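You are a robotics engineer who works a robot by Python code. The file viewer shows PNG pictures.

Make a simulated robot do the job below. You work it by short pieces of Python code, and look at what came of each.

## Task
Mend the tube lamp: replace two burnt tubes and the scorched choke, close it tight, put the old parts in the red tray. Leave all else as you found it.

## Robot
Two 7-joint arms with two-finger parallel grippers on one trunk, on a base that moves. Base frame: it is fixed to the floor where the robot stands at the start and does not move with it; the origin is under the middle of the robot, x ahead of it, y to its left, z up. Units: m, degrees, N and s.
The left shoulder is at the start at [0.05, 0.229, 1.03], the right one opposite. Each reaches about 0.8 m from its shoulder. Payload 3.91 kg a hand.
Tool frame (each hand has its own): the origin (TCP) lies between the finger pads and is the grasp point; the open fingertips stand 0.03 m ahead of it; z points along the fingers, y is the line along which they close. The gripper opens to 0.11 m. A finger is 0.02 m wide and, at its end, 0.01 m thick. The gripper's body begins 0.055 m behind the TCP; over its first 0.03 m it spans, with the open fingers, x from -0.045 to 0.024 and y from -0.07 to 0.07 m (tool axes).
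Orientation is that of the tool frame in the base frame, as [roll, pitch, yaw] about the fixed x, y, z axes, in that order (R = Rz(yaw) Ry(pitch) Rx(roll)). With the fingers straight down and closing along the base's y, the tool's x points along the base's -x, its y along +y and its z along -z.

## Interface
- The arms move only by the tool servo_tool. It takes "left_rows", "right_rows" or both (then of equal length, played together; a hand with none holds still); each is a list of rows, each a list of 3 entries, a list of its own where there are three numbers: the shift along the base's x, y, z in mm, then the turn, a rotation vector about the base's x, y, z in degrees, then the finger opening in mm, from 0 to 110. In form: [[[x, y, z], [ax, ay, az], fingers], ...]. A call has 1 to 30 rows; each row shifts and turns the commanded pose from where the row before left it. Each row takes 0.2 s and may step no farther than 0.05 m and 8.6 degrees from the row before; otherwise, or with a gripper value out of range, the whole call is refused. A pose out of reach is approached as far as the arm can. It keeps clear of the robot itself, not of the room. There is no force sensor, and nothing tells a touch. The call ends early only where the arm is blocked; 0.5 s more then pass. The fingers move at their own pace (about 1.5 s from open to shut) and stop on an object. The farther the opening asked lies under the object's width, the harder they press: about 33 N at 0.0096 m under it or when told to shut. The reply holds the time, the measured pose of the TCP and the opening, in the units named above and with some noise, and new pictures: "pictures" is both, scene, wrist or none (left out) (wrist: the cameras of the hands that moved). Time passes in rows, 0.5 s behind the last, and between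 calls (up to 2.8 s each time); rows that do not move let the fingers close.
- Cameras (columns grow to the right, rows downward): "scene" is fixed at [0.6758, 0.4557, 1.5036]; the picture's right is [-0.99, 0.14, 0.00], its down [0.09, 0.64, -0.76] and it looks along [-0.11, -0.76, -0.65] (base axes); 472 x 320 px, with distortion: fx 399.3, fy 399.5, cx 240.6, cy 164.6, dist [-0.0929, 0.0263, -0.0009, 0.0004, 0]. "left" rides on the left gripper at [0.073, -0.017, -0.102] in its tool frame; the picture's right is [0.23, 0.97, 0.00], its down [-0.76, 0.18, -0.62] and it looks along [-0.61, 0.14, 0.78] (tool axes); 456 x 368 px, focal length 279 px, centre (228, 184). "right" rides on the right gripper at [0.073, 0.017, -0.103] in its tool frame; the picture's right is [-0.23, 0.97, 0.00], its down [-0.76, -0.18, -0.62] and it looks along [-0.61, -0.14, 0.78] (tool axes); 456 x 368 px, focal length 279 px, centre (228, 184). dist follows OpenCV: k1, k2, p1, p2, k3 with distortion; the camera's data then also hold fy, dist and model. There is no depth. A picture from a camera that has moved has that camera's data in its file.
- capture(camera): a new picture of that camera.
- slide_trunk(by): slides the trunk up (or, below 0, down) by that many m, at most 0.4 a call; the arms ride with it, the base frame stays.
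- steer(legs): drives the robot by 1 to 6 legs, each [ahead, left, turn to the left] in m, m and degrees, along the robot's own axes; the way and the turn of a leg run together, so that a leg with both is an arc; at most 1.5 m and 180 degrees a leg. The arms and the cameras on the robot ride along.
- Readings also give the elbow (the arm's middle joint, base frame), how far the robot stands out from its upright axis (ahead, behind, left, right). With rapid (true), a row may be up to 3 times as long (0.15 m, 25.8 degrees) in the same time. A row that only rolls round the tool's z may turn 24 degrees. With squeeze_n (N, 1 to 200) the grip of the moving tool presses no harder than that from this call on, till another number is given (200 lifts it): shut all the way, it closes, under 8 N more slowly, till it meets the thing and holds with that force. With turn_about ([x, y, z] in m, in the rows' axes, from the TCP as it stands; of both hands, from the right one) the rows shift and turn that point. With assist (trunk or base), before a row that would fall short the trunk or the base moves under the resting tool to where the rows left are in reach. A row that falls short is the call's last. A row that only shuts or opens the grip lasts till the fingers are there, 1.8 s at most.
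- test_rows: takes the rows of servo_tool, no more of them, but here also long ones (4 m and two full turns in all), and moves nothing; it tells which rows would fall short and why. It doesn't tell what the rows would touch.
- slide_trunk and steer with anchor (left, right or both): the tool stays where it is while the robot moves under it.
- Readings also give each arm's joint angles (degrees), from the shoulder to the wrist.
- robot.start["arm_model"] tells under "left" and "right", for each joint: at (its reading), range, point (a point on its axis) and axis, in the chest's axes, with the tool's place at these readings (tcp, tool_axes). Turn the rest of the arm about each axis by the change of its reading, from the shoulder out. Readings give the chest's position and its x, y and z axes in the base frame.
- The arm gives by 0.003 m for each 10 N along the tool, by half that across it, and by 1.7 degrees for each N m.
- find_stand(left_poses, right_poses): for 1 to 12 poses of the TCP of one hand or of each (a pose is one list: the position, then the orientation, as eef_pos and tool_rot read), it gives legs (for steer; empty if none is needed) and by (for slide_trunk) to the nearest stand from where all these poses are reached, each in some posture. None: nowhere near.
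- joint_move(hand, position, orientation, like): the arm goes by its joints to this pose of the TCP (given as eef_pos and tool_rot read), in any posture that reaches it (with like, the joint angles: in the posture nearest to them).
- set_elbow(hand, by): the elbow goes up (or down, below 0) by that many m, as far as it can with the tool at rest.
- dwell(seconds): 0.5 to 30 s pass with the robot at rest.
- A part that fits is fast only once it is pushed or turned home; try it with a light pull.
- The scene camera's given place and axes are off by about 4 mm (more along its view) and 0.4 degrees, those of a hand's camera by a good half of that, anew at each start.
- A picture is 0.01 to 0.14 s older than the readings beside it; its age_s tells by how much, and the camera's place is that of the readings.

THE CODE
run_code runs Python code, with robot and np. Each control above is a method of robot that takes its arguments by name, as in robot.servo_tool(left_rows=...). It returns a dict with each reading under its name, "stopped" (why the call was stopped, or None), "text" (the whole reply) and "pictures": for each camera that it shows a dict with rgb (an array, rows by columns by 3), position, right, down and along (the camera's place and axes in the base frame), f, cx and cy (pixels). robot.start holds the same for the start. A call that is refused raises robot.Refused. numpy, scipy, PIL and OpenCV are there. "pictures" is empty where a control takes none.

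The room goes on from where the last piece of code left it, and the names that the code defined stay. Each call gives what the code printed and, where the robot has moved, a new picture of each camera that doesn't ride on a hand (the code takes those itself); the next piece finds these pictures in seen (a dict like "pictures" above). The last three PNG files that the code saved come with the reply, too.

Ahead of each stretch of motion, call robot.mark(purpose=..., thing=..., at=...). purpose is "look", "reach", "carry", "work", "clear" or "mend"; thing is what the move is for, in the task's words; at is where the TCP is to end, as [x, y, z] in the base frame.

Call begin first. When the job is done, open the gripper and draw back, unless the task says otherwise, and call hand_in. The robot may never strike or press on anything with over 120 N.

Request:
begin()

```text
The code runs in /workdir/runs/start0.
time_s: 0.0
left_eef_pos: [0.402, 0.1109, 1.0942]
left_tool_rot: [180.0, 0.1, 179.9]
left_grip_width: 0.1101
left_joint angles: [113.8, 28.7, -73.7, 92.8, -65.5, 115.2, -107.2]
left_elbow: [0.3058, 0.3616, 1.1489]
right_eef_pos: [0.3803, -0.2934, 1.0249]
right_tool_rot: [180.0, 0.0, -180.0]
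right_grip_width: 0.1098
right_joint angles: [-17.5, 130.5, 32.8, 109.7, -50.8, 85.5, -143.9]
right_elbow: [0.1309, -0.4582, 1.2277]
trunk travel left (down, up): [-0.25, 0.253]
robot x, y, heading: [0.0002, 0.0022, 0.0]
stands out: [0.447, 0.295, 0.429, 0.533]
chest position: [0.0001, 0.0003, 1.0305]
chest axes: [[1.0, 0.0, 0.0], [0.0, 1.0, 0.0], [0.0, 0.0, 1.0]]
at 0 s; pictures: scene
```

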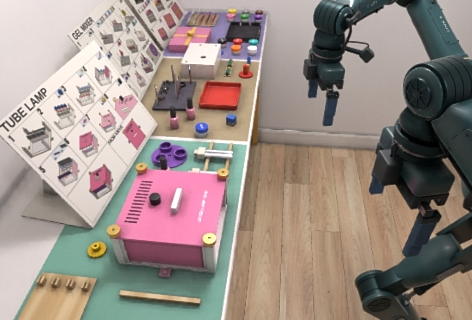

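```python
from PIL import Image
import cv2, json
print(robot.start.keys())
print(robot.start['text'])
print(json.dumps(robot.start['arm_model'], default=str))
def save(p,name,s=3,crop=None):
    im=Image.fromarray(np.asarray(p['rgb']).astype(np.uint8))
    if crop: im=im.crop(crop)
    im=im.resize((int(im.width*s),int(im.height*s)),Image.LANCZOS); im.save(name)
P={}
for c in ['scene','left','right']:
    r=robot.capture(camera=c)
    P[c]=r['pictures'][c]
    print({k:v for k,v in P[c].items() if k!='rgb'})
    save(P[c],c+'.png',3)
```

```text
dict_keys(['stopped', 'text', 'time_s', 'left_eef_pos', 'left_tool_rot', 'left_grip_width', 'left_joint angles', 'left_elbow', 'right_eef_pos', 'right_tool_rot', 'right_grip_width', 'right_joint angles', 'right_elbow', 'trunk travel left (down, up)', 'robot x, y, heading', 'stands out', 'chest position', 'chest axes', 'pictures', 'arm_model'])
time_s: 0.0
left_eef_pos: [0.402, 0.1109, 1.0942]
left_tool_rot: [180.0, 0.1, 179.9]
left_grip_width: 0.1101
left_joint angles: [113.8, 28.7, -73.7, 92.8, -65.5, 115.2, -107.2]
left_elbow: [0.3058, 0.3616, 1.1489]
right_eef_pos: [0.3803, -0.2934, 1.0249]
right_tool_rot: [180.0, 0.0, -180.0]
right_grip_width: 0.1098
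right_joint angles: [-17.5, 130.5, 32.8, 109.7, -50.8, 85.5, -143.9]
right_elbow: [0.1309, -0.4582, 1.2277]
trunk travel left (down, up): [-0.25, 0.253]
robot x, y, heading: [0.0002, 0.0022, 0.0]
stands out: [0.447, 0.295, 0.429, 0.533]
chest position: [0.0001, 0.0003, 1.0305]
chest axes: [[1.0, 0.0, 0.0], [0.0, 1.0, 0.0], [0.0, 0.0, 1.0]]
{"left": {"at": [113.85, 28.69, -73.67, 92.78, -65.46, 115.16, -107.2], "range": [[-66.0, 170.0], [-23.0, 147.0], [-147.0, 147.0], [2.0, 144.0], [-164.0, 164.0], [-115.0, 115.0], [-172.0, 172.0]], "point": [[0.05, 0.1646, 0.0], [0.05, 0.229, 0.0], [0.1246, 0.2736, 0.033], [0.3049, 0.361, 0.1188], [0.347, 0.2868, 0.1672], [0.4017, 0.1105, 0.2541], [0.4017, 0.1105, 0.1991]], "axis": [[0.0, -1.0, 0.0], [-0.4043, 0.0, 0.9146], [-0.8024, -0.48, -0.3547], [0.5115, -0.2467, -0.8231], [-0.2684, 0.8641, -0.4257], [0.955, 0.2966, 0.0], [-0.0001, 0.0006, 1.0]], "slides": [false, false, false, false, false, false, false], "tcp": [0.4017, 0.1104, 0.0641], "tool_axes": [[-1.0, -0.0009, -0.0001], [-0.0009, 1.0, -0.0006], [0.0001, -0.0006, -1.0]]}, "right": {"at": [-17.52, 130.48, 32.79, 109.74, -50.81, 85.55, -143.87], "range": [[-66.0, 170.0], [-23.0, 147.0], [-147.0, 147.0], [2.0, 144.0], [-164.0, 164.0], [-115.0, 115.0], [-172.0, 172.0]], "point": [[0.05, -0.1646, 0.0], [0.05, -0.229, 0.0], [0.0682, -0.2997, 0.0576], [0.1291, -0.4578, 0.1947], [0.2163, -0.4133, 0.1999], [0.3806, -0.2934, 0.184], [0.3806, -0.2933, 0.129]], "axis": [[0.0, -1.0, 0.0], [-0.9536, 0.0, 0.301], [0.1954, -0.7606, 0.6191], [-0.324, 0.5457, 0.7728], [0.8052, 0.5879, -0.0775], [-0.5896, 0.8077, 0.0001], [0.0001, 0.0002, -1.0]], "slides": [false, false, false, false, false, false, false], "tcp": [0.3806, -0.2933, -0.006], "tool_axes": [[-1.0, 0.0001, -0.0001], [0.0001, 1.0, 0.0002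], [0.0001, 0.0002, -1.0]]}}
{'position': array([0.6758, 0.4557, 1.5036]), 'right': array([-0.9895,  0.1445,  0.    ]), 'down': array([ 0.0932,  0.6383, -0.7642]), 'along': array([-0.1104, -0.7561, -0.645 ]), 'f': 399.3, 'cx': 240.6, 'cy': 164.6, 'fy': 399.5, 'dist': array([-0.0929,  0.0263, -0.0009,  0.0004,  0.    ]), 'model': 'radial', 'age_s': 0.095}
{'position': array([0.3287, 0.0948, 1.1977]), 'right': array([-2.269e-01,  9.739e-01, -3.000e-04]), 'down': array([0.7616, 0.1777, 0.6233]), 'along': array([ 0.6071,  0.1413, -0.782 ]), 'f': 279.2, 'cx': 228.0, 'cy': 184.0, 'age_s': 0.106}
{'position': array([ 0.3069, -0.2745,  1.1269]), 'right': array([2.264e-01, 9.740e-01, 4.000e-04]), 'down': array([ 0.7631, -0.1775,  0.6214]), 'along': array([ 0.6053, -0.1403, -0.7834]), 'f': 279.2, 'cx': 228.0, 'cy': 184.0, 'age_s': 0.085}
at 0 s; pictures: scene.png, left.png, right.png
```

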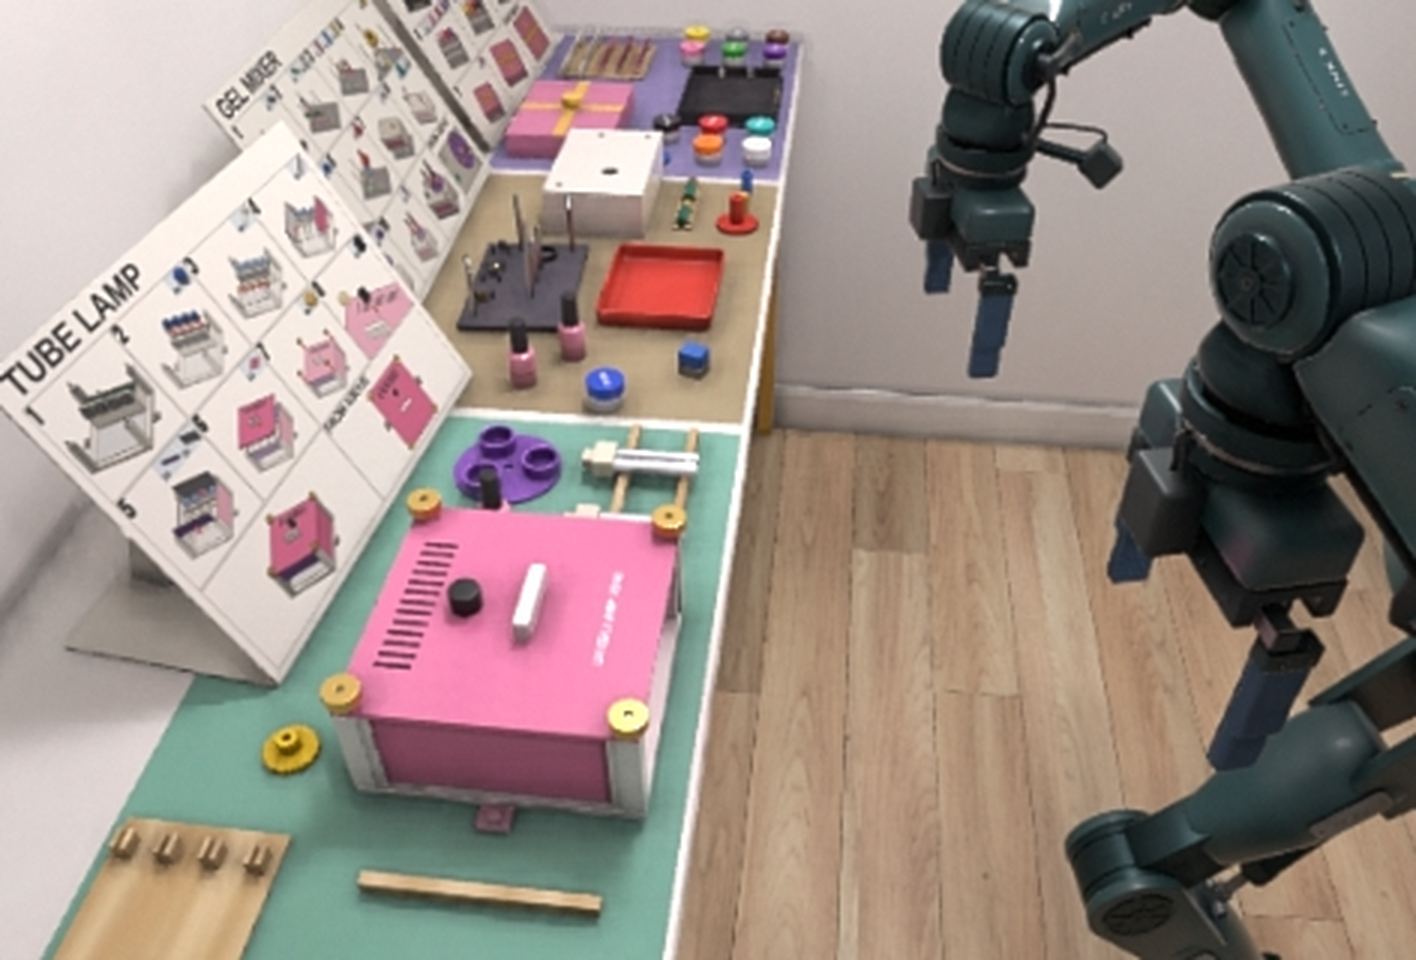

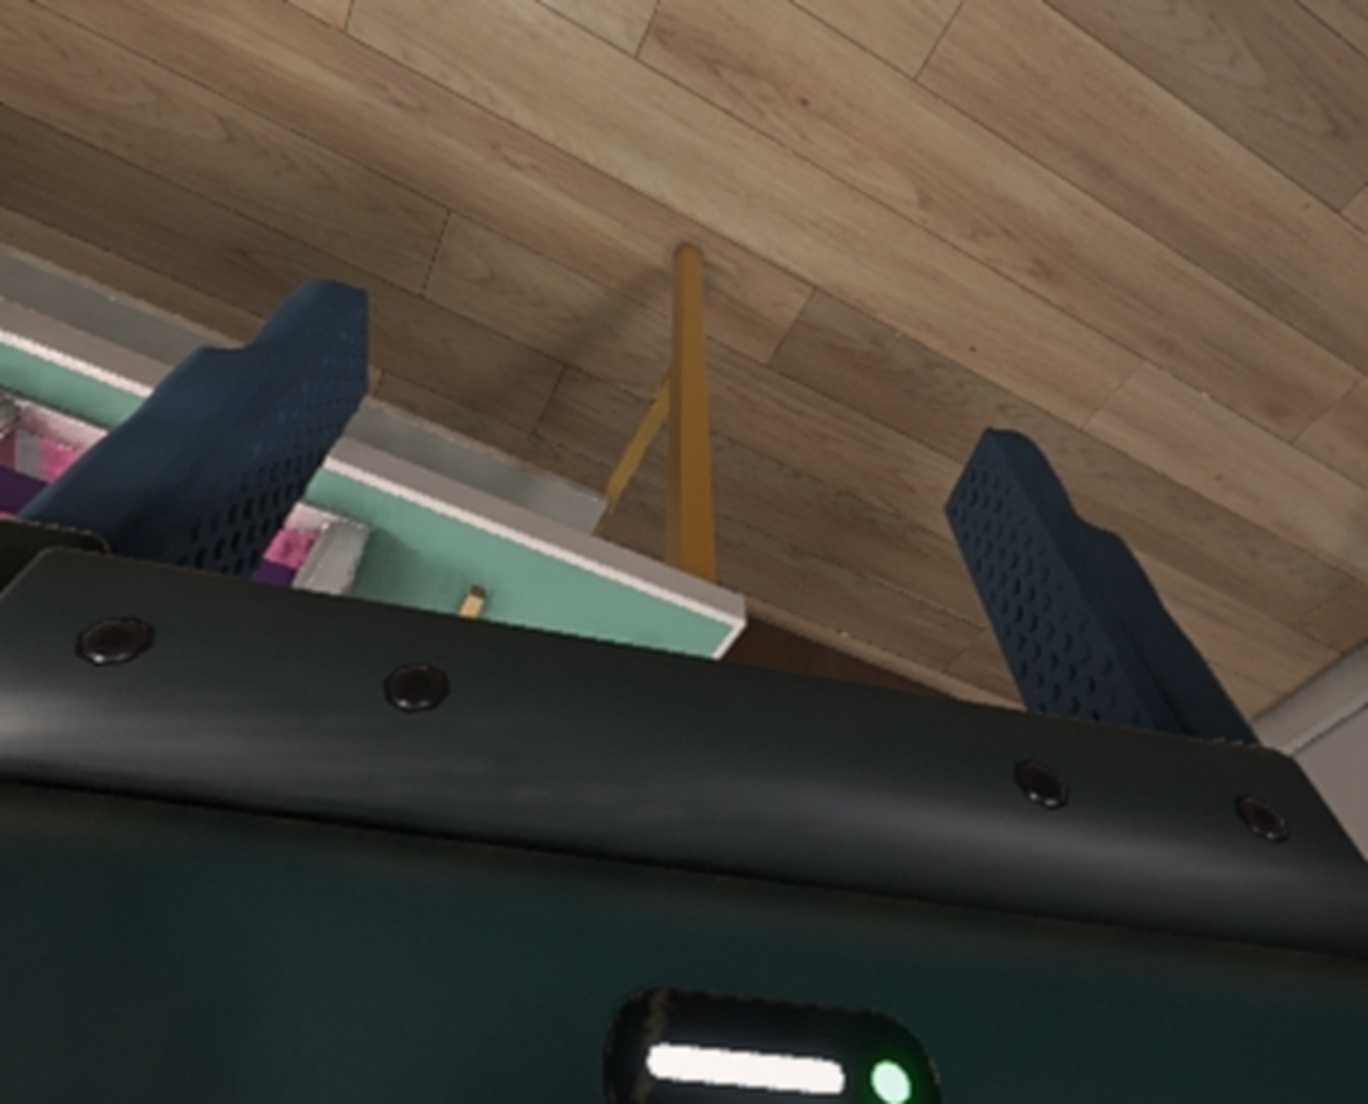

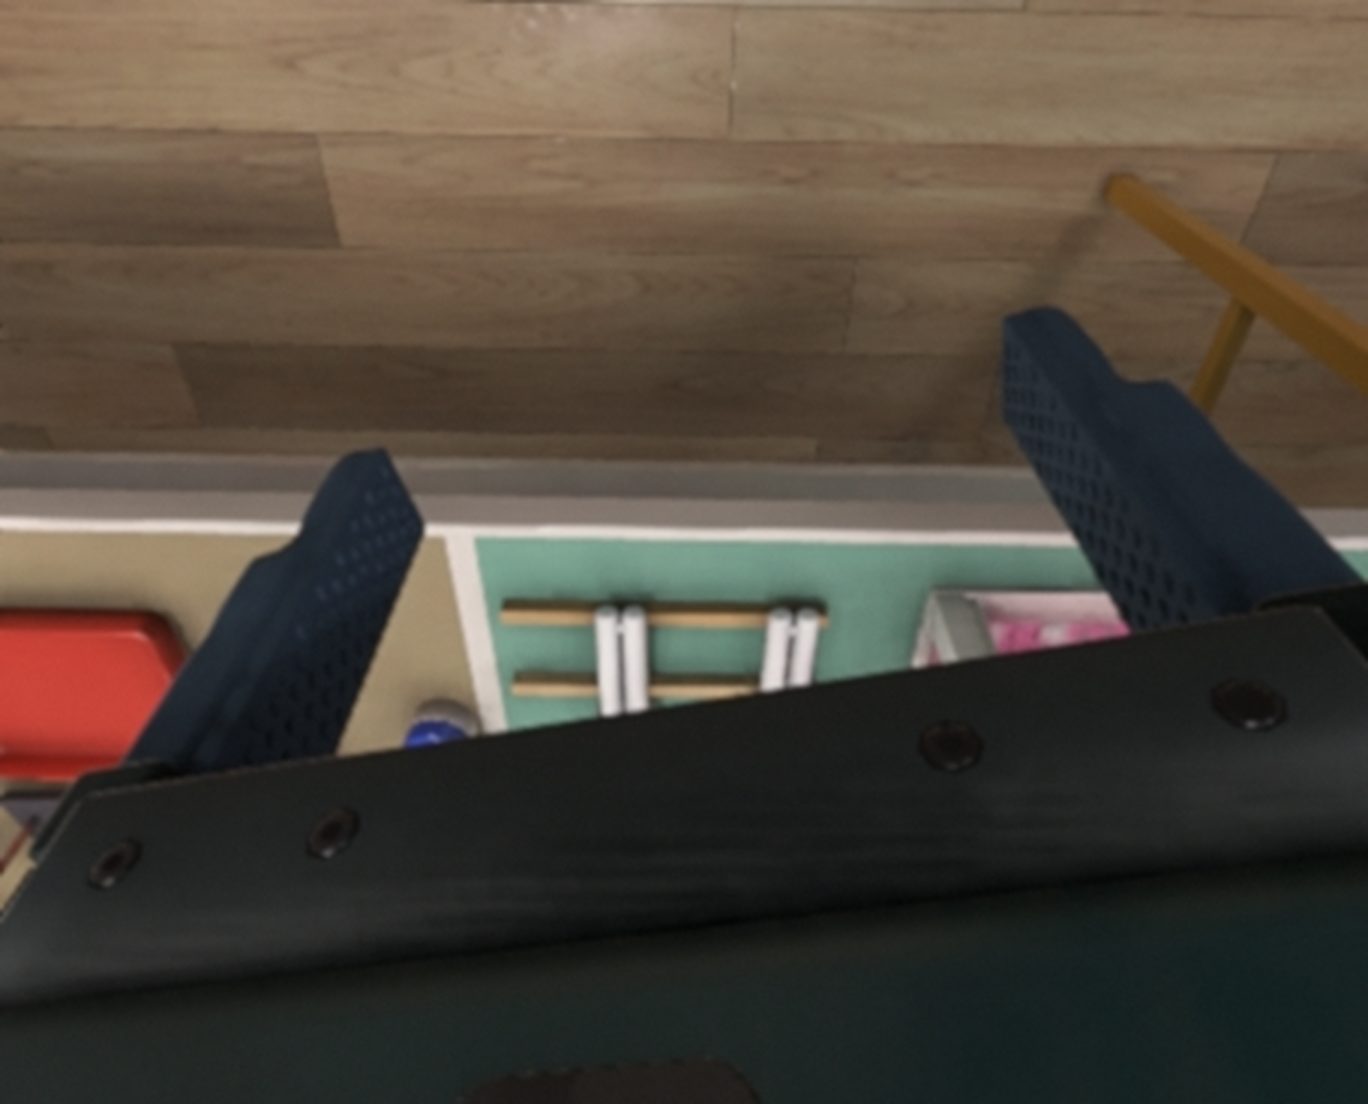

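```python
from scipy.spatial.transform import Rotation as Rot
def Kof(p): return np.array([[p['f'],0,p['cx']],[0,p.get('fy',p['f']),p['cy']],[0,0,1.]])
def Rof(p):
    return np.array([p['right'],p['down'],p['along']],float)
def ray(p,u,v):
    d=p.get('dist',np.zeros(5))
    xy=cv2.undistortPoints(np.array([[[u,v]]],float),Kof(p),np.array(d,float)).ravel()
    r=Rof(p).T@np.array([xy[0],xy[1],1]); return np.array(p['position'],float), r/np.linalg.norm(r)
def onz(p,u,v,z):
    o,d=ray(p,u,v); return o+d*(z-o[2])/d[2]
def proj(p,X):
    X=np.atleast_2d(np.array(X,float)); Xc=(X-p['position'])@Rof(p).T
    uv,_=cv2.projectPoints(Xc,np.zeros(3),np.zeros(3),Kof(p),np.array(p.get('dist',np.zeros(5)),float))
    return uv.reshape(-1,2)
def tri(obs):
    A=np.zeros((3,3));b=np.zeros(3)
    rs=[ray(*o) for o in obs]
    for o,d in rs:
        M=np.eye(3)-np.outer(d,d);A+=M;b+=M@o
    X=np.linalg.solve(A,b)
    return X,[round(float(np.linalg.norm(np.cross(X-o,d))*1000),1) for o,d in rs]
def avg(cam,n=8):
    ps=[robot.capture(camera=cam)['pictures'][cam] for _ in range(n)]
    p=dict(ps[-1]); p['rgb']=np.mean([q['rgb'].astype(float) for q in ps],0)
    for k in ['position','right','down','along']: p[k]=np.mean([q[k] for q in ps],0)
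    return p
S0=avg('scene',12)
im=S0['rgb'].astype(np.float32)
src=np.array([[-6,127],[95,40],[157,124],[92,229]],np.float32)
dst=np.array([[0,0],[1400,0],[1400,1000],[0,1000]],np.float32)
H=cv2.getPerspectiveTransform(src,dst)
w=cv2.warpPerspective(im,H,(1400,1000),flags=cv2.INTER_LANCZOS4)
Image.fromarray(np.clip(w,0,255).astype(np.uint8)).save('board.png')
save(S0,'a.png',7,(70,120,270,320))
save(S0,'b.png',8,(130,20,280,170))
```

```text
at 0 s; pictures: board.png, a.png, b.png
```

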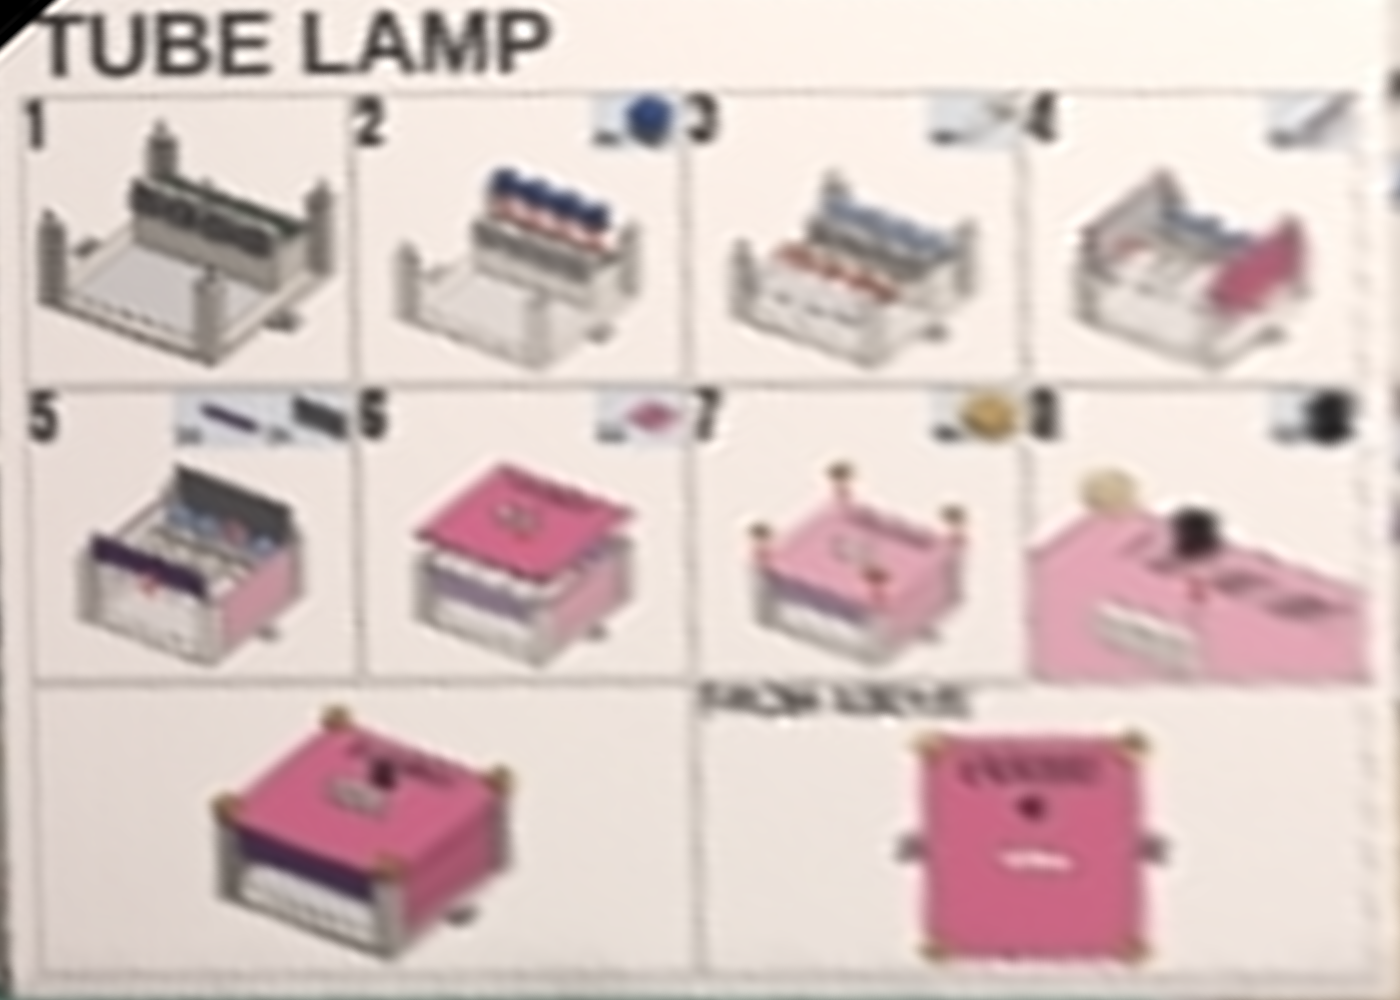

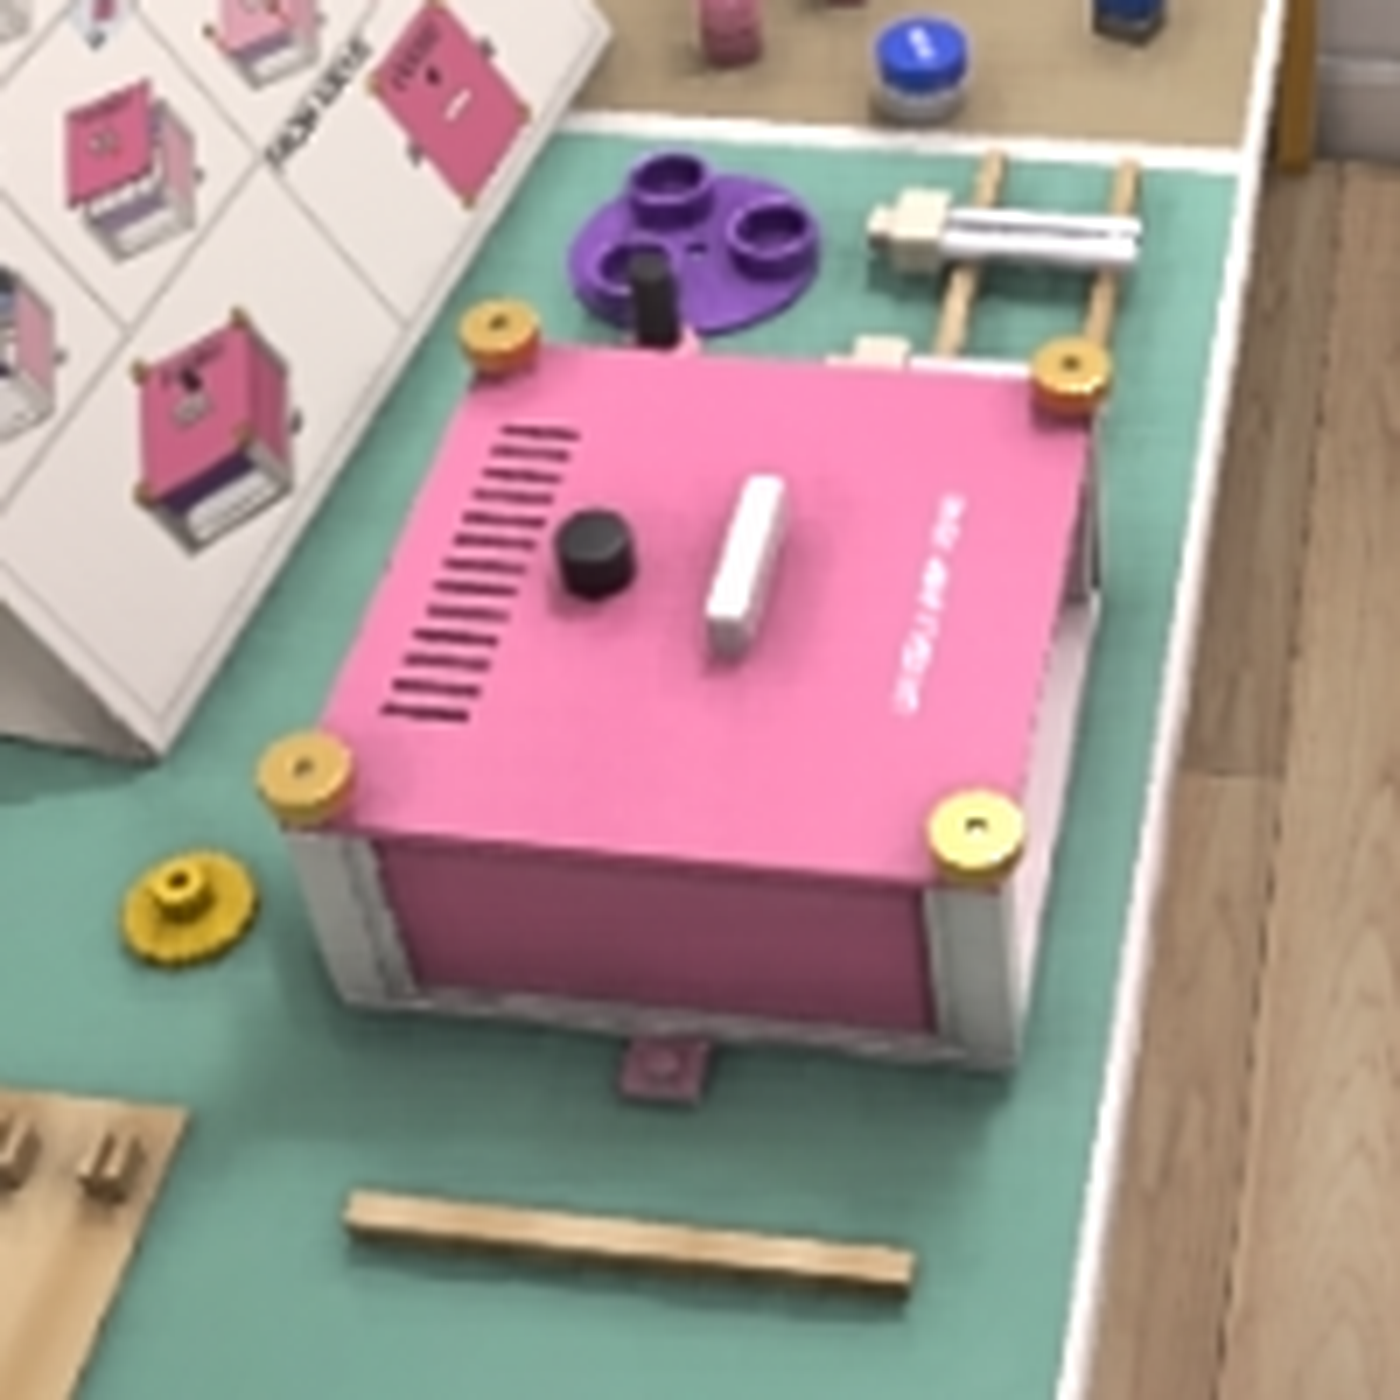

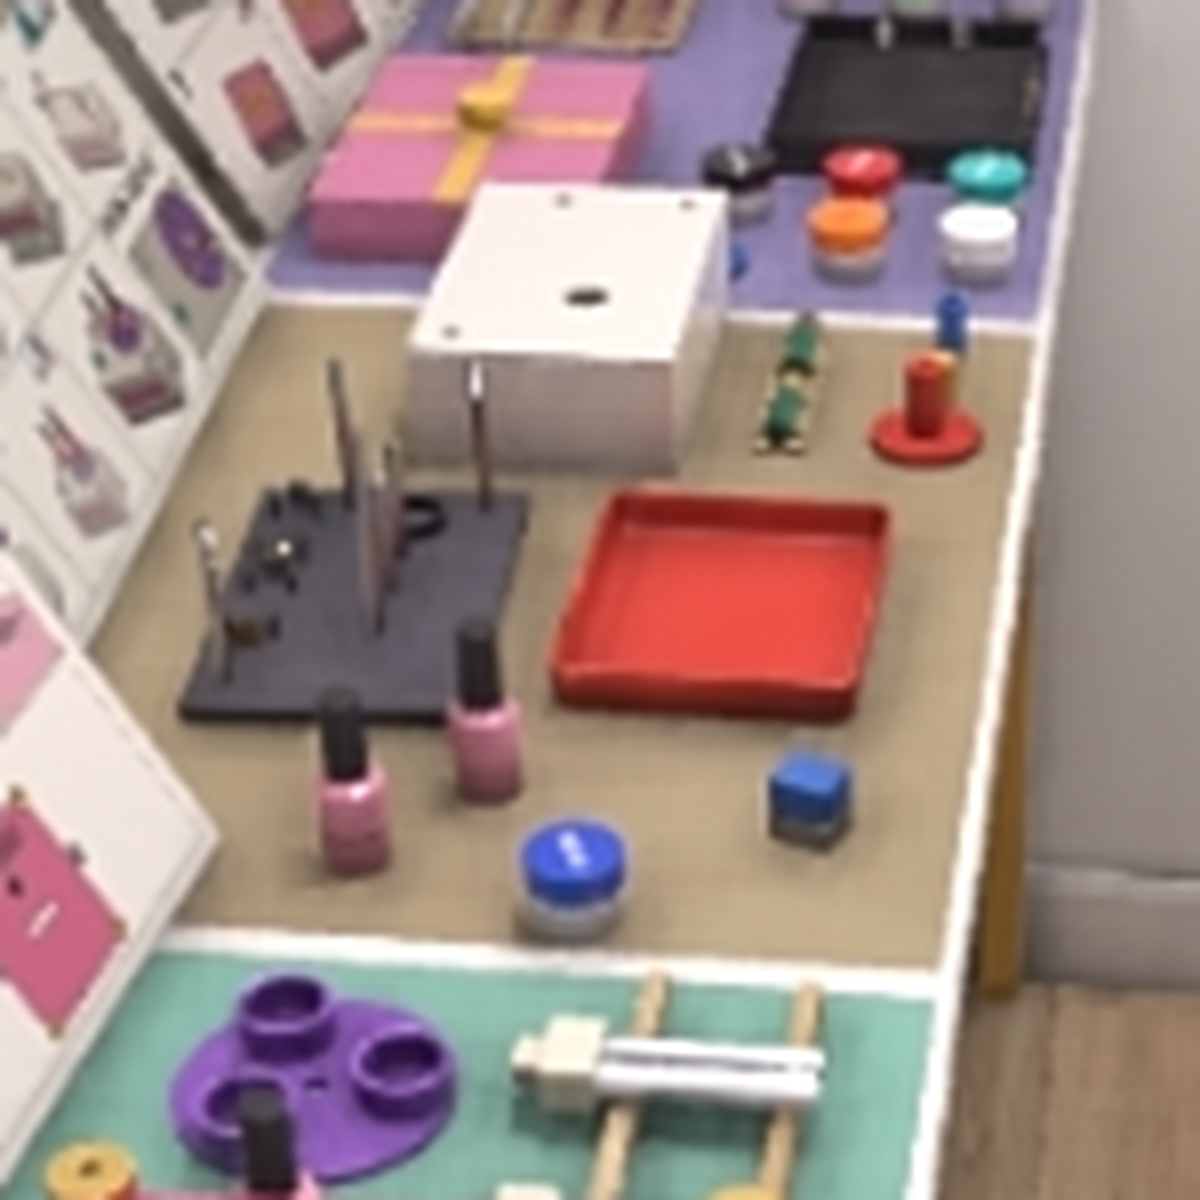

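```python
R0=avg('right',6);L0=avg('left',6)
def c3(x,y,s=3,o=(0,0)): return ((x+.5)/s-.5+o[0],(y+.5)/s-.5+o[1])
A=lambda x,y:c3(x,y,7,(70,120)); B=lambda x,y:c3(x,y,8,(130,20))
print(tri([(R0,*c3(476,538)),(S0,*A(1238,176))]))
print(tri([(R0,*c3(502,612)),(S0,*A(1128,163))]))
print(tri([(R0,*c3(513,686)),(S0,*A(995,153))]))
print(tri([(L0,*c3(478,590)),(S0,*A(912,1265))]))
save(R0,'a.png',6,(130,160,400,260));save(L0,'b.png',6,(0,100,270,230))
```

```text
(array([ 0.52556449, -0.4311419 ,  0.81150877]), [6.6, 6.6])
(array([ 0.56944356, -0.43425641,  0.81858869]), [8.2, 8.2])
(array([ 0.62239393, -0.44821717,  0.81858789]), [8.3, 8.3])
(array([0.69116167, 0.04239792, 0.81151898]), [6.7, 6.7])
at 0 s; pictures: a.png, b.png
```

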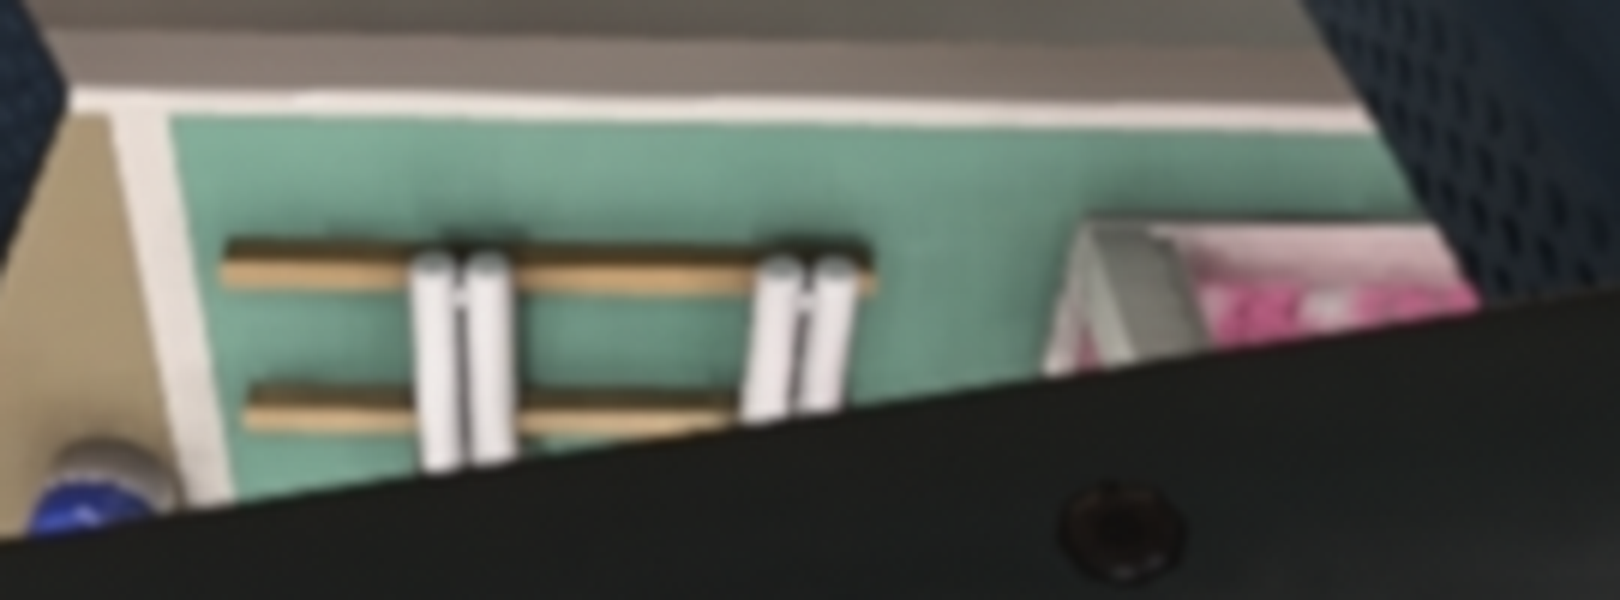

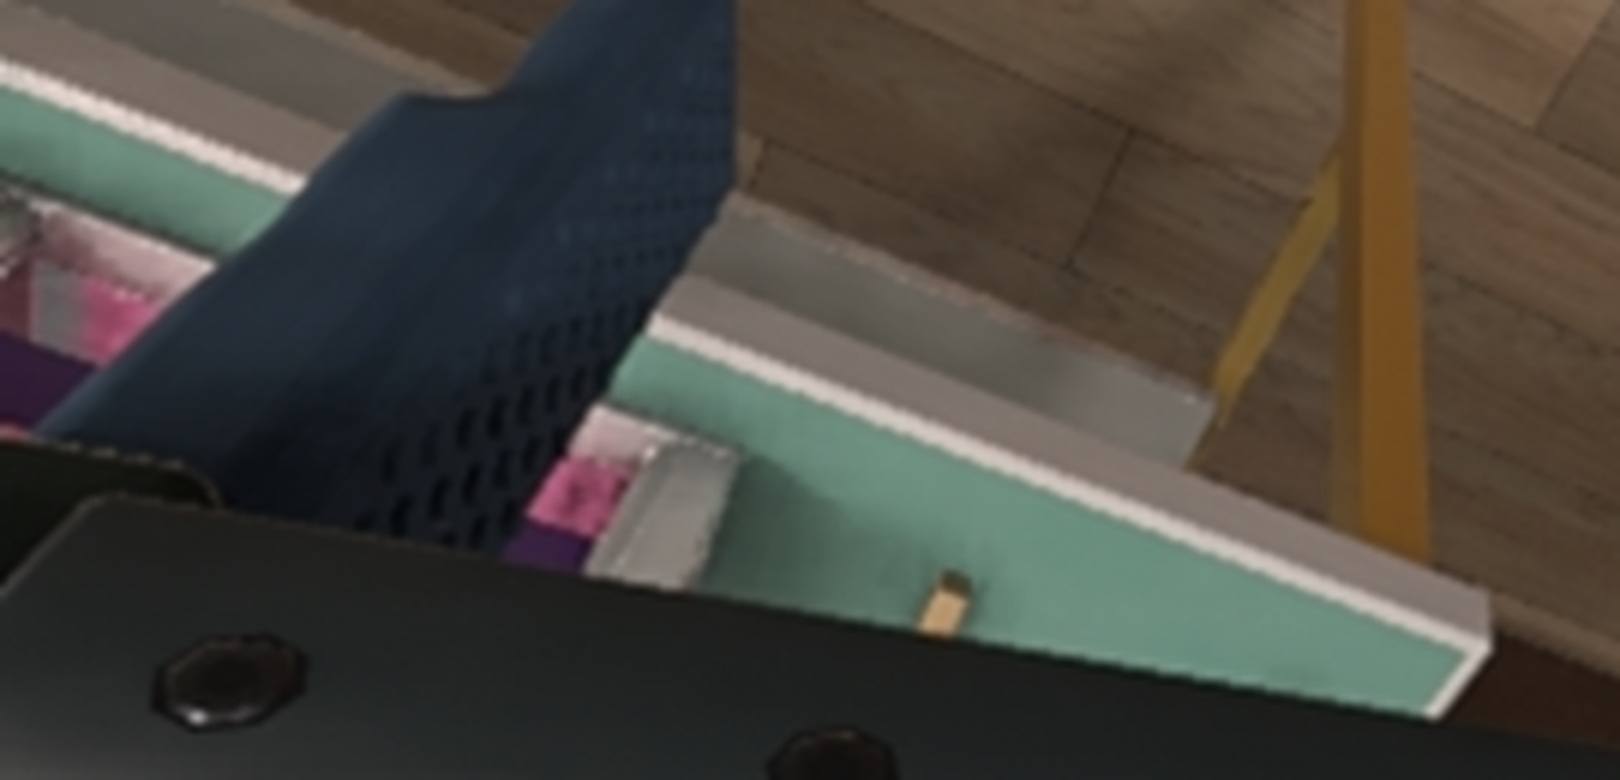

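```python
def ortho(p,z,xr,yr,res=0.001,name=None,grid=0.05):
    # image up = +x, image left = +y
    xs=np.arange(xr[1],xr[0],-res); ys=np.arange(yr[1],yr[0],-res)
    X,Y=np.meshgrid(xs,ys,indexing='ij')
    pts=np.stack([X.ravel(),Y.ravel(),np.full(X.size,z)],1)
    Xc=(pts-p['position'])@Rof(p).T
    x=Xc[:,0]/Xc[:,2];y=Xc[:,1]/Xc[:,2]
    d=p.get('dist',np.zeros(5));r2=x*x+y*y;k=1+d[0]*r2+d[1]*r2*r2
    xd=x*k+2*d[2]*x*y+d[3]*(r2+2*x*x);yd=y*k+d[2]*(r2+2*y*y)+2*d[3]*x*y
    u=(xd*p['f']+p['cx']).reshape(X.shape);v=(yd*p.get('fy',p['f'])+p['cy']).reshape(X.shape)
    u[(Xc[:,2]<=0).reshape(X.shape)]=-10
    w=cv2.remap(np.asarray(p['rgb'],np.float32),u.astype(np.float32),v.astype(np.float32),cv2.INTER_CUBIC)
    w=np.ascontiguousarray(np.clip(w,0,255).astype(np.uint8))
    if grid:
        for gx in np.arange(np.ceil(xr[0]/grid),xr[1]/grid)*grid:
            r=int(round((xr[1]-gx)/res)); cv2.line(w,(0,r),(15,r),(255,255,0),1); cv2.putText(w,'%.3f'%gx,(16,r+4),0,0.4,(255,255,0),1)
            for gy in np.arange(np.ceil(yr[0]/grid),yr[1]/grid)*grid:
                c=int(round((yr[1]-gy)/res)); cv2.drawMarker(w,(c,r),(0,255,255),cv2.MARKER_CROSS,5,1)
        for gy in np.arange(np.ceil(yr[0]/grid),yr[1]/grid)*grid:
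            c=int(round((yr[1]-gy)/res)); cv2.line(w,(c,0),(c,12),(255,255,0),1); cv2.putText(w,'%.2f'%gy,(c-16,24),0,0.38,(255,255,0),1)
    if name: Image.fromarray(w).save(name)
    return w
ortho(S0,0.81,(0.4,1.1),(-1.1,0.3),0.001,'a.png')
for n,(x,y) in dict(nutFL=(976,826),nutFR=(1070,364),nutBL=(304,768),nutBR=(499,324),knob=(594,535),h0=(730,605),h1=(767,482)).items():
    print(n,[onz(S0,*A(x,y),z).round(4) for z in (0.90,0.92,0.94)])
for n,(x,y) in dict(baseFL=(1010,1072),baseBL=(345,1000),baseFR=(1098,610),tab=(660,1065),bat0=(350,1210),bat1=(912,1265),gear=(188,905)).items():
    print(n,onz(S0,*A(x,y),0.812).round(4))
```

```text
nutFL [array([ 0.6645, -0.0444,  0.9   ]), array([ 0.6649, -0.0278,  0.92  ]), array([ 0.6653, -0.0112,  0.94  ])]
nutFR [array([ 0.6174, -0.2333,  0.9   ]), array([ 0.6193, -0.2105,  0.92  ]), array([ 0.6212, -0.1877,  0.94  ])]
nutBL [array([ 0.8522, -0.0913,  0.9   ]), array([ 0.8463, -0.0732,  0.92  ]), array([ 0.8405, -0.0551,  0.94  ])]
nutBR [array([ 0.805 , -0.2811,  0.9   ]), array([ 0.8007, -0.2567,  0.92  ]), array([ 0.7964, -0.2323,  0.94  ])]
knob [array([ 0.7713, -0.1749,  0.9   ]), array([ 0.7682, -0.154 ,  0.92  ]), array([ 0.765 , -0.1331,  0.94  ])]
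h0 [array([ 0.7302, -0.1391,  0.9   ]), array([ 0.7284, -0.1194,  0.92  ]), array([ 0.7266, -0.0996,  0.94  ])]
h1 [array([ 0.7177, -0.1911,  0.9   ]), array([ 0.7163, -0.1697,  0.92  ]), array([ 0.7149, -0.1483,  0.94  ])]
baseFL [ 0.6611 -0.0238  0.812 ]
baseBL [ 0.8572 -0.0761  0.812 ]
baseFR [ 0.6135 -0.2056  0.812 ]
tab [ 0.7627 -0.0403  0.812 ]
bat0 [ 0.8503 -0.0025  0.812 ]
bat1 [0.694  0.0356 0.812 ]
gear [ 0.9092 -0.1189  0.812 ]
at 0 s; pictures: a.png
```

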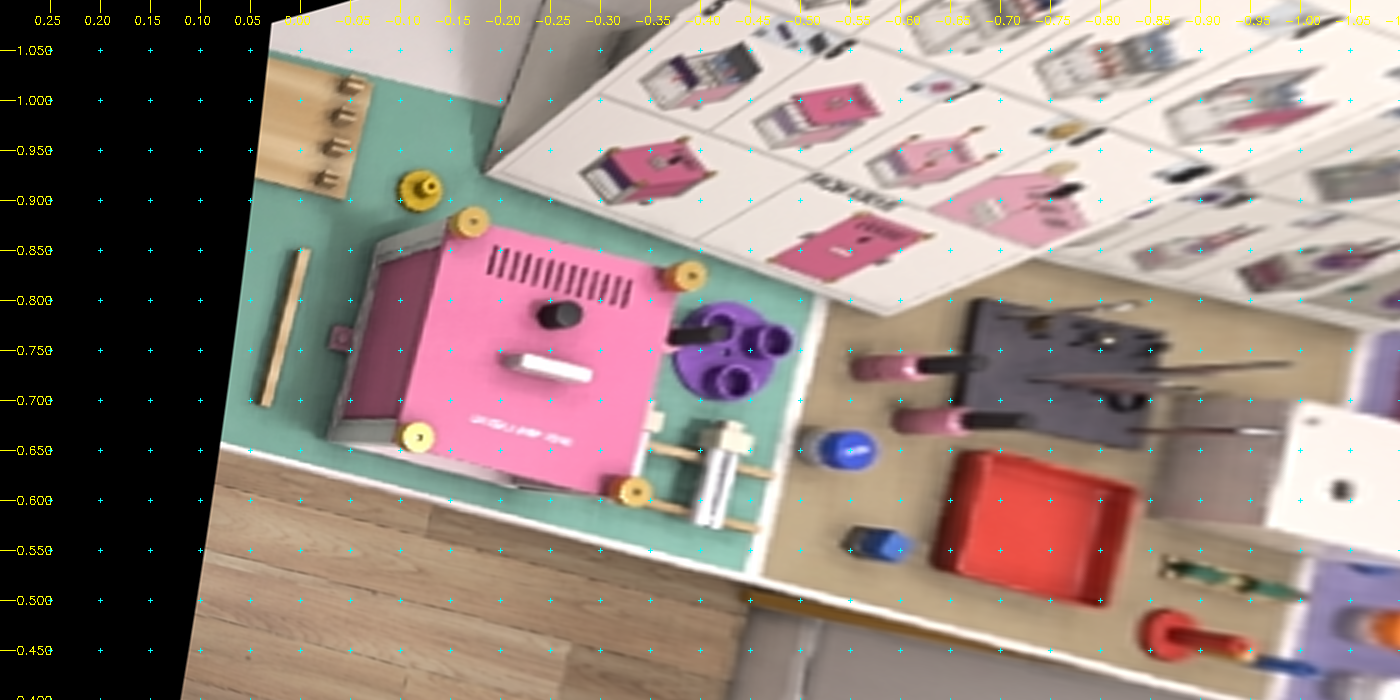

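```python
AM=robot.start['arm_model']
def fk(side,q,full=False):
    m=AM[side]; T=np.eye(4); pts=[]
    for i in range(7):
        a=np.array(m['axis'][i],float);a/=np.linalg.norm(a);p=np.array(m['point'][i],float)
        pts.append(T[:3,:3]@p+T[:3,3])
        R=Rot.from_rotvec(a*np.radians(q[i]-m['at'][i])).as_matrix()
        M=np.eye(4);M[:3,:3]=R;M[:3,3]=p-R@p;T=T@M
    pos=T[:3,:3]@np.array(m['tcp'])+T[:3,3]; R=T[:3,:3]@np.array(m['tool_axes']).T
    return (pos,R,np.array(pts)) if full else (pos,R)
th=np.radians(-14); nv=np.array([np.cos(th),np.sin(th),0]); tv=np.array([-np.sin(th),np.cos(th),0])
def W(n,t,z): return nv*n+tv*t+np.array([0,0,z])
def NT(p): return np.array([p@nv,p@tv,p[2]])
pose=lambda n,t,z,y=166: list(W(n,t,z))+[180,0,y]
Lp=[pose(.84,.135,.92),pose(.653,.135,.92),pose(.747,.04,.93),pose(.747,.35,.84),pose(.747,.04,1.03)]
Rp=[pose(.84,-.055,.92),pose(.653,-.055,.92),pose(.727,-.56,.84),pose(.675,-.41,.83),pose(.80,.10,.88),pose(.70,.1,.87)]
r=robot.find_stand(left_poses=Lp,right_poses=Rp); print(r['text'] if isinstance(r,dict) else r)
# board corners
bl=onz(S0,92,229,0.815);br=onz(S0,157,124,0.815);e=(br-bl)/np.linalg.norm(br-bl)
o,d=ray(S0,95,40); tr=o+d*((br-o)@e)/(d@e); print(NT(bl),NT(br),NT(tr))
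for uv in [(357,285),(365,278),(365,300)]:
    o,d=ray(S0,*uv); print([ (o+d*(y-o[1])/d[1]).round(3) for y in (0.08,0,-0.08)])
```

```text
legs: [[0.375, -0.075, 0.0]]
by: 0.0
[0.94023389 0.05350194 0.815     ] [ 0.89978427 -0.37202173  0.815     ] [ 1.04423565 -0.38575305  1.07415499]
[array([0.404, 0.08 , 0.865]), array([0.346, 0.   , 0.73 ]), array([ 0.288, -0.08 ,  0.594])]
[array([0.392, 0.08 , 0.885]), array([0.332, 0.   , 0.754]), array([ 0.272, -0.08 ,  0.622])]
[array([0.374, 0.08 , 0.806]), array([0.31 , 0.   , 0.657]), array([ 0.246, -0.08 ,  0.508])]
at 0 s; pictures: scene
```

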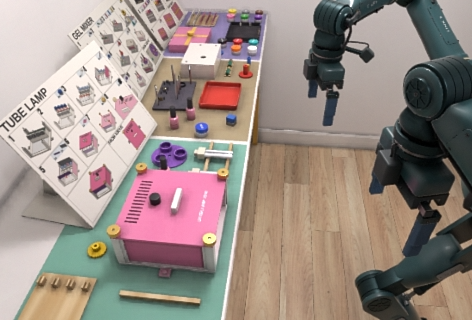

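```python
g=dict(S0);g['rgb']=255*(S0['rgb']/255)**0.55
save(g,'a.png',9,(330,190,472,320))
print(proj(S0,[[0.402,0.111,1.064],[0.38,-0.293,0.995],[0.38,-0.293+.06,0.995],[0.38,-0.293-.06,0.995],[0.402,0.171,1.064],[0.402,0.051,1.064]]))
for uv in [(379,303),(450,250),(400,285)]:
    o,d=ray(S0,*uv); print([ (o+d*(y-o[1])/d[1]).round(3) for y in (0.08,0.04,0)])
```

```text
[[391.99427681 226.45430784]
 [319.72891159 114.47250233]
 [327.70244223 129.17342273]
 [312.47891332 101.157732  ]
 [410.34765133 259.60979735]
 [375.98291799 197.77075513]]
[array([0.34 , 0.08 , 0.785]), array([0.304, 0.04 , 0.708]), array([0.268, 0.   , 0.632])]
[array([0.24 , 0.08 , 0.935]), array([0.193, 0.04 , 0.874]), array([0.147, 0.   , 0.814])]
[array([0.311, 0.08 , 0.842]), array([0.272, 0.04 , 0.771]), array([0.233, 0.   , 0.701])]
at 0 s; pictures: a.png
```

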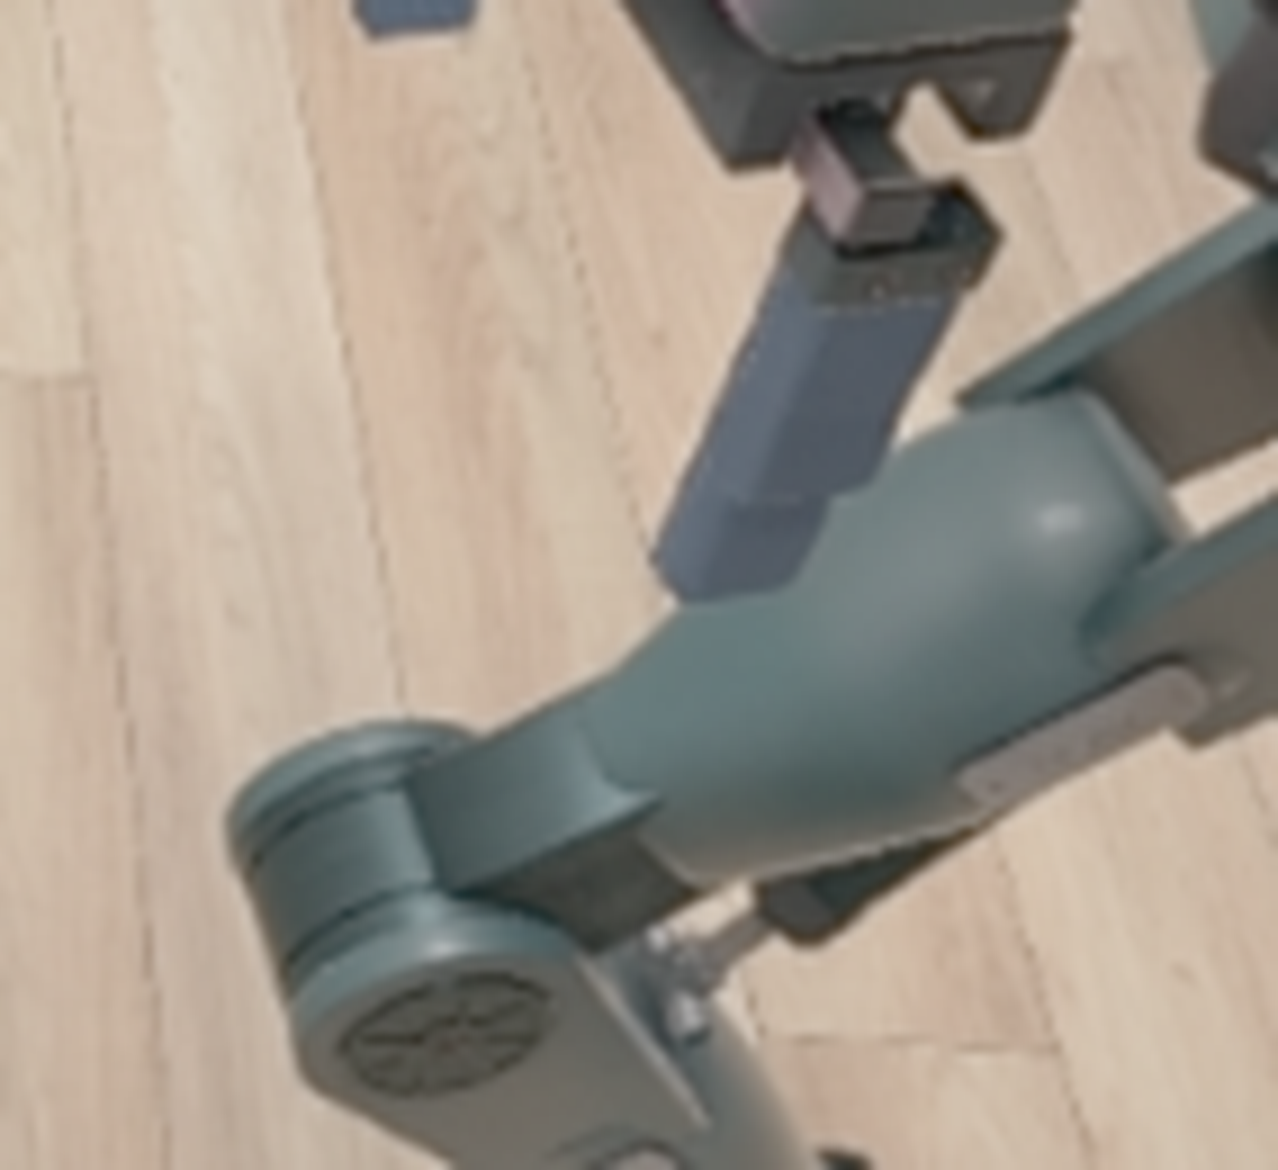

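```python
print('leg',NT(onz(L0,*c3(688,247),0)),NT(onz(R0,*c3(1115,185),0)))
print('corner',NT(onz(L0,*c3(745,622),0.81)),'edge',NT(onz(L0,*c3(330,462),0.81)),NT(onz(R0,*c3(460,522),0.81)),NT(onz(R0,*c3(1050,535),0.81)))
print('apron', [NT(onz(R0,*c3(700,462),z)).round(3) for z in (0.66,0.70,0.72,0.74)],[NT(onz(R0,*c3(700,498),z)).round(3) for z in (0.77,0.78,0.79)])
robot.mark(purpose='reach',thing='tube lamp',at=[0.402,0.111,1.214])
r=robot.slide_trunk(by=0.12); print(r['text'])
S1=avg('scene',4)
g=dict(S1);g['rgb']=255*(S1['rgb']/255)**0.55
save(g,'a.png',9,(330,190,472,320))
```

```text
leg [0.6506532  0.35756779 0.        ] [0.65108275 0.36073128 0.        ]
corner [0.60352435 0.37160271 0.81      ] edge [0.60285992 0.11125879 0.81      ] [ 0.59859545 -0.29376574  0.81      ] [ 0.60188173 -0.01477521  0.81      ]
apron [array([ 0.658, -0.177,  0.66 ]), array([ 0.633, -0.179,  0.7  ]), array([ 0.62 , -0.179,  0.72 ]), array([ 0.608, -0.18 ,  0.74 ])] [array([ 0.611, -0.18 ,  0.77 ]), array([ 0.604, -0.181,  0.78 ]), array([ 0.597, -0.181,  0.79 ])]
time_s: 2.0
left_eef_pos: [0.4022, 0.1112, 1.2122]
left_tool_rot: [180.0, 0.1, -180.0]
left_grip_width: 0.1101
left_joint angles: [114.0, 28.7, -73.8, 92.7, -65.4, 115.1, -107.2]
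left_elbow: [0.302, 0.3597, 1.2673]
right_eef_pos: [0.38, -0.294, 1.1425]
right_tool_rot: [180.0, 0.0, -180.0]
right_grip_width: 0.1098
right_joint angles: [-17.4, 130.5, 32.7, 109.7, -50.7, 85.5, -143.9]
right_elbow: [0.1277, -0.4568, 1.3433]
trunk travel left (down, up): [-0.37, 0.133]
robot x, y, heading: [0.0002, 0.0022, 0.0]
stands out: [0.447, 0.295, 0.429, 0.533]
chest position: [-0.0001, -0.0003, 1.1493]
chest axes: [[1.0, 0.0, -0.0002], [0.0, 1.0, 0.0001], [0.0002, -0.0001, 1.0]]
at 2 s; pictures: scene, a.png
```

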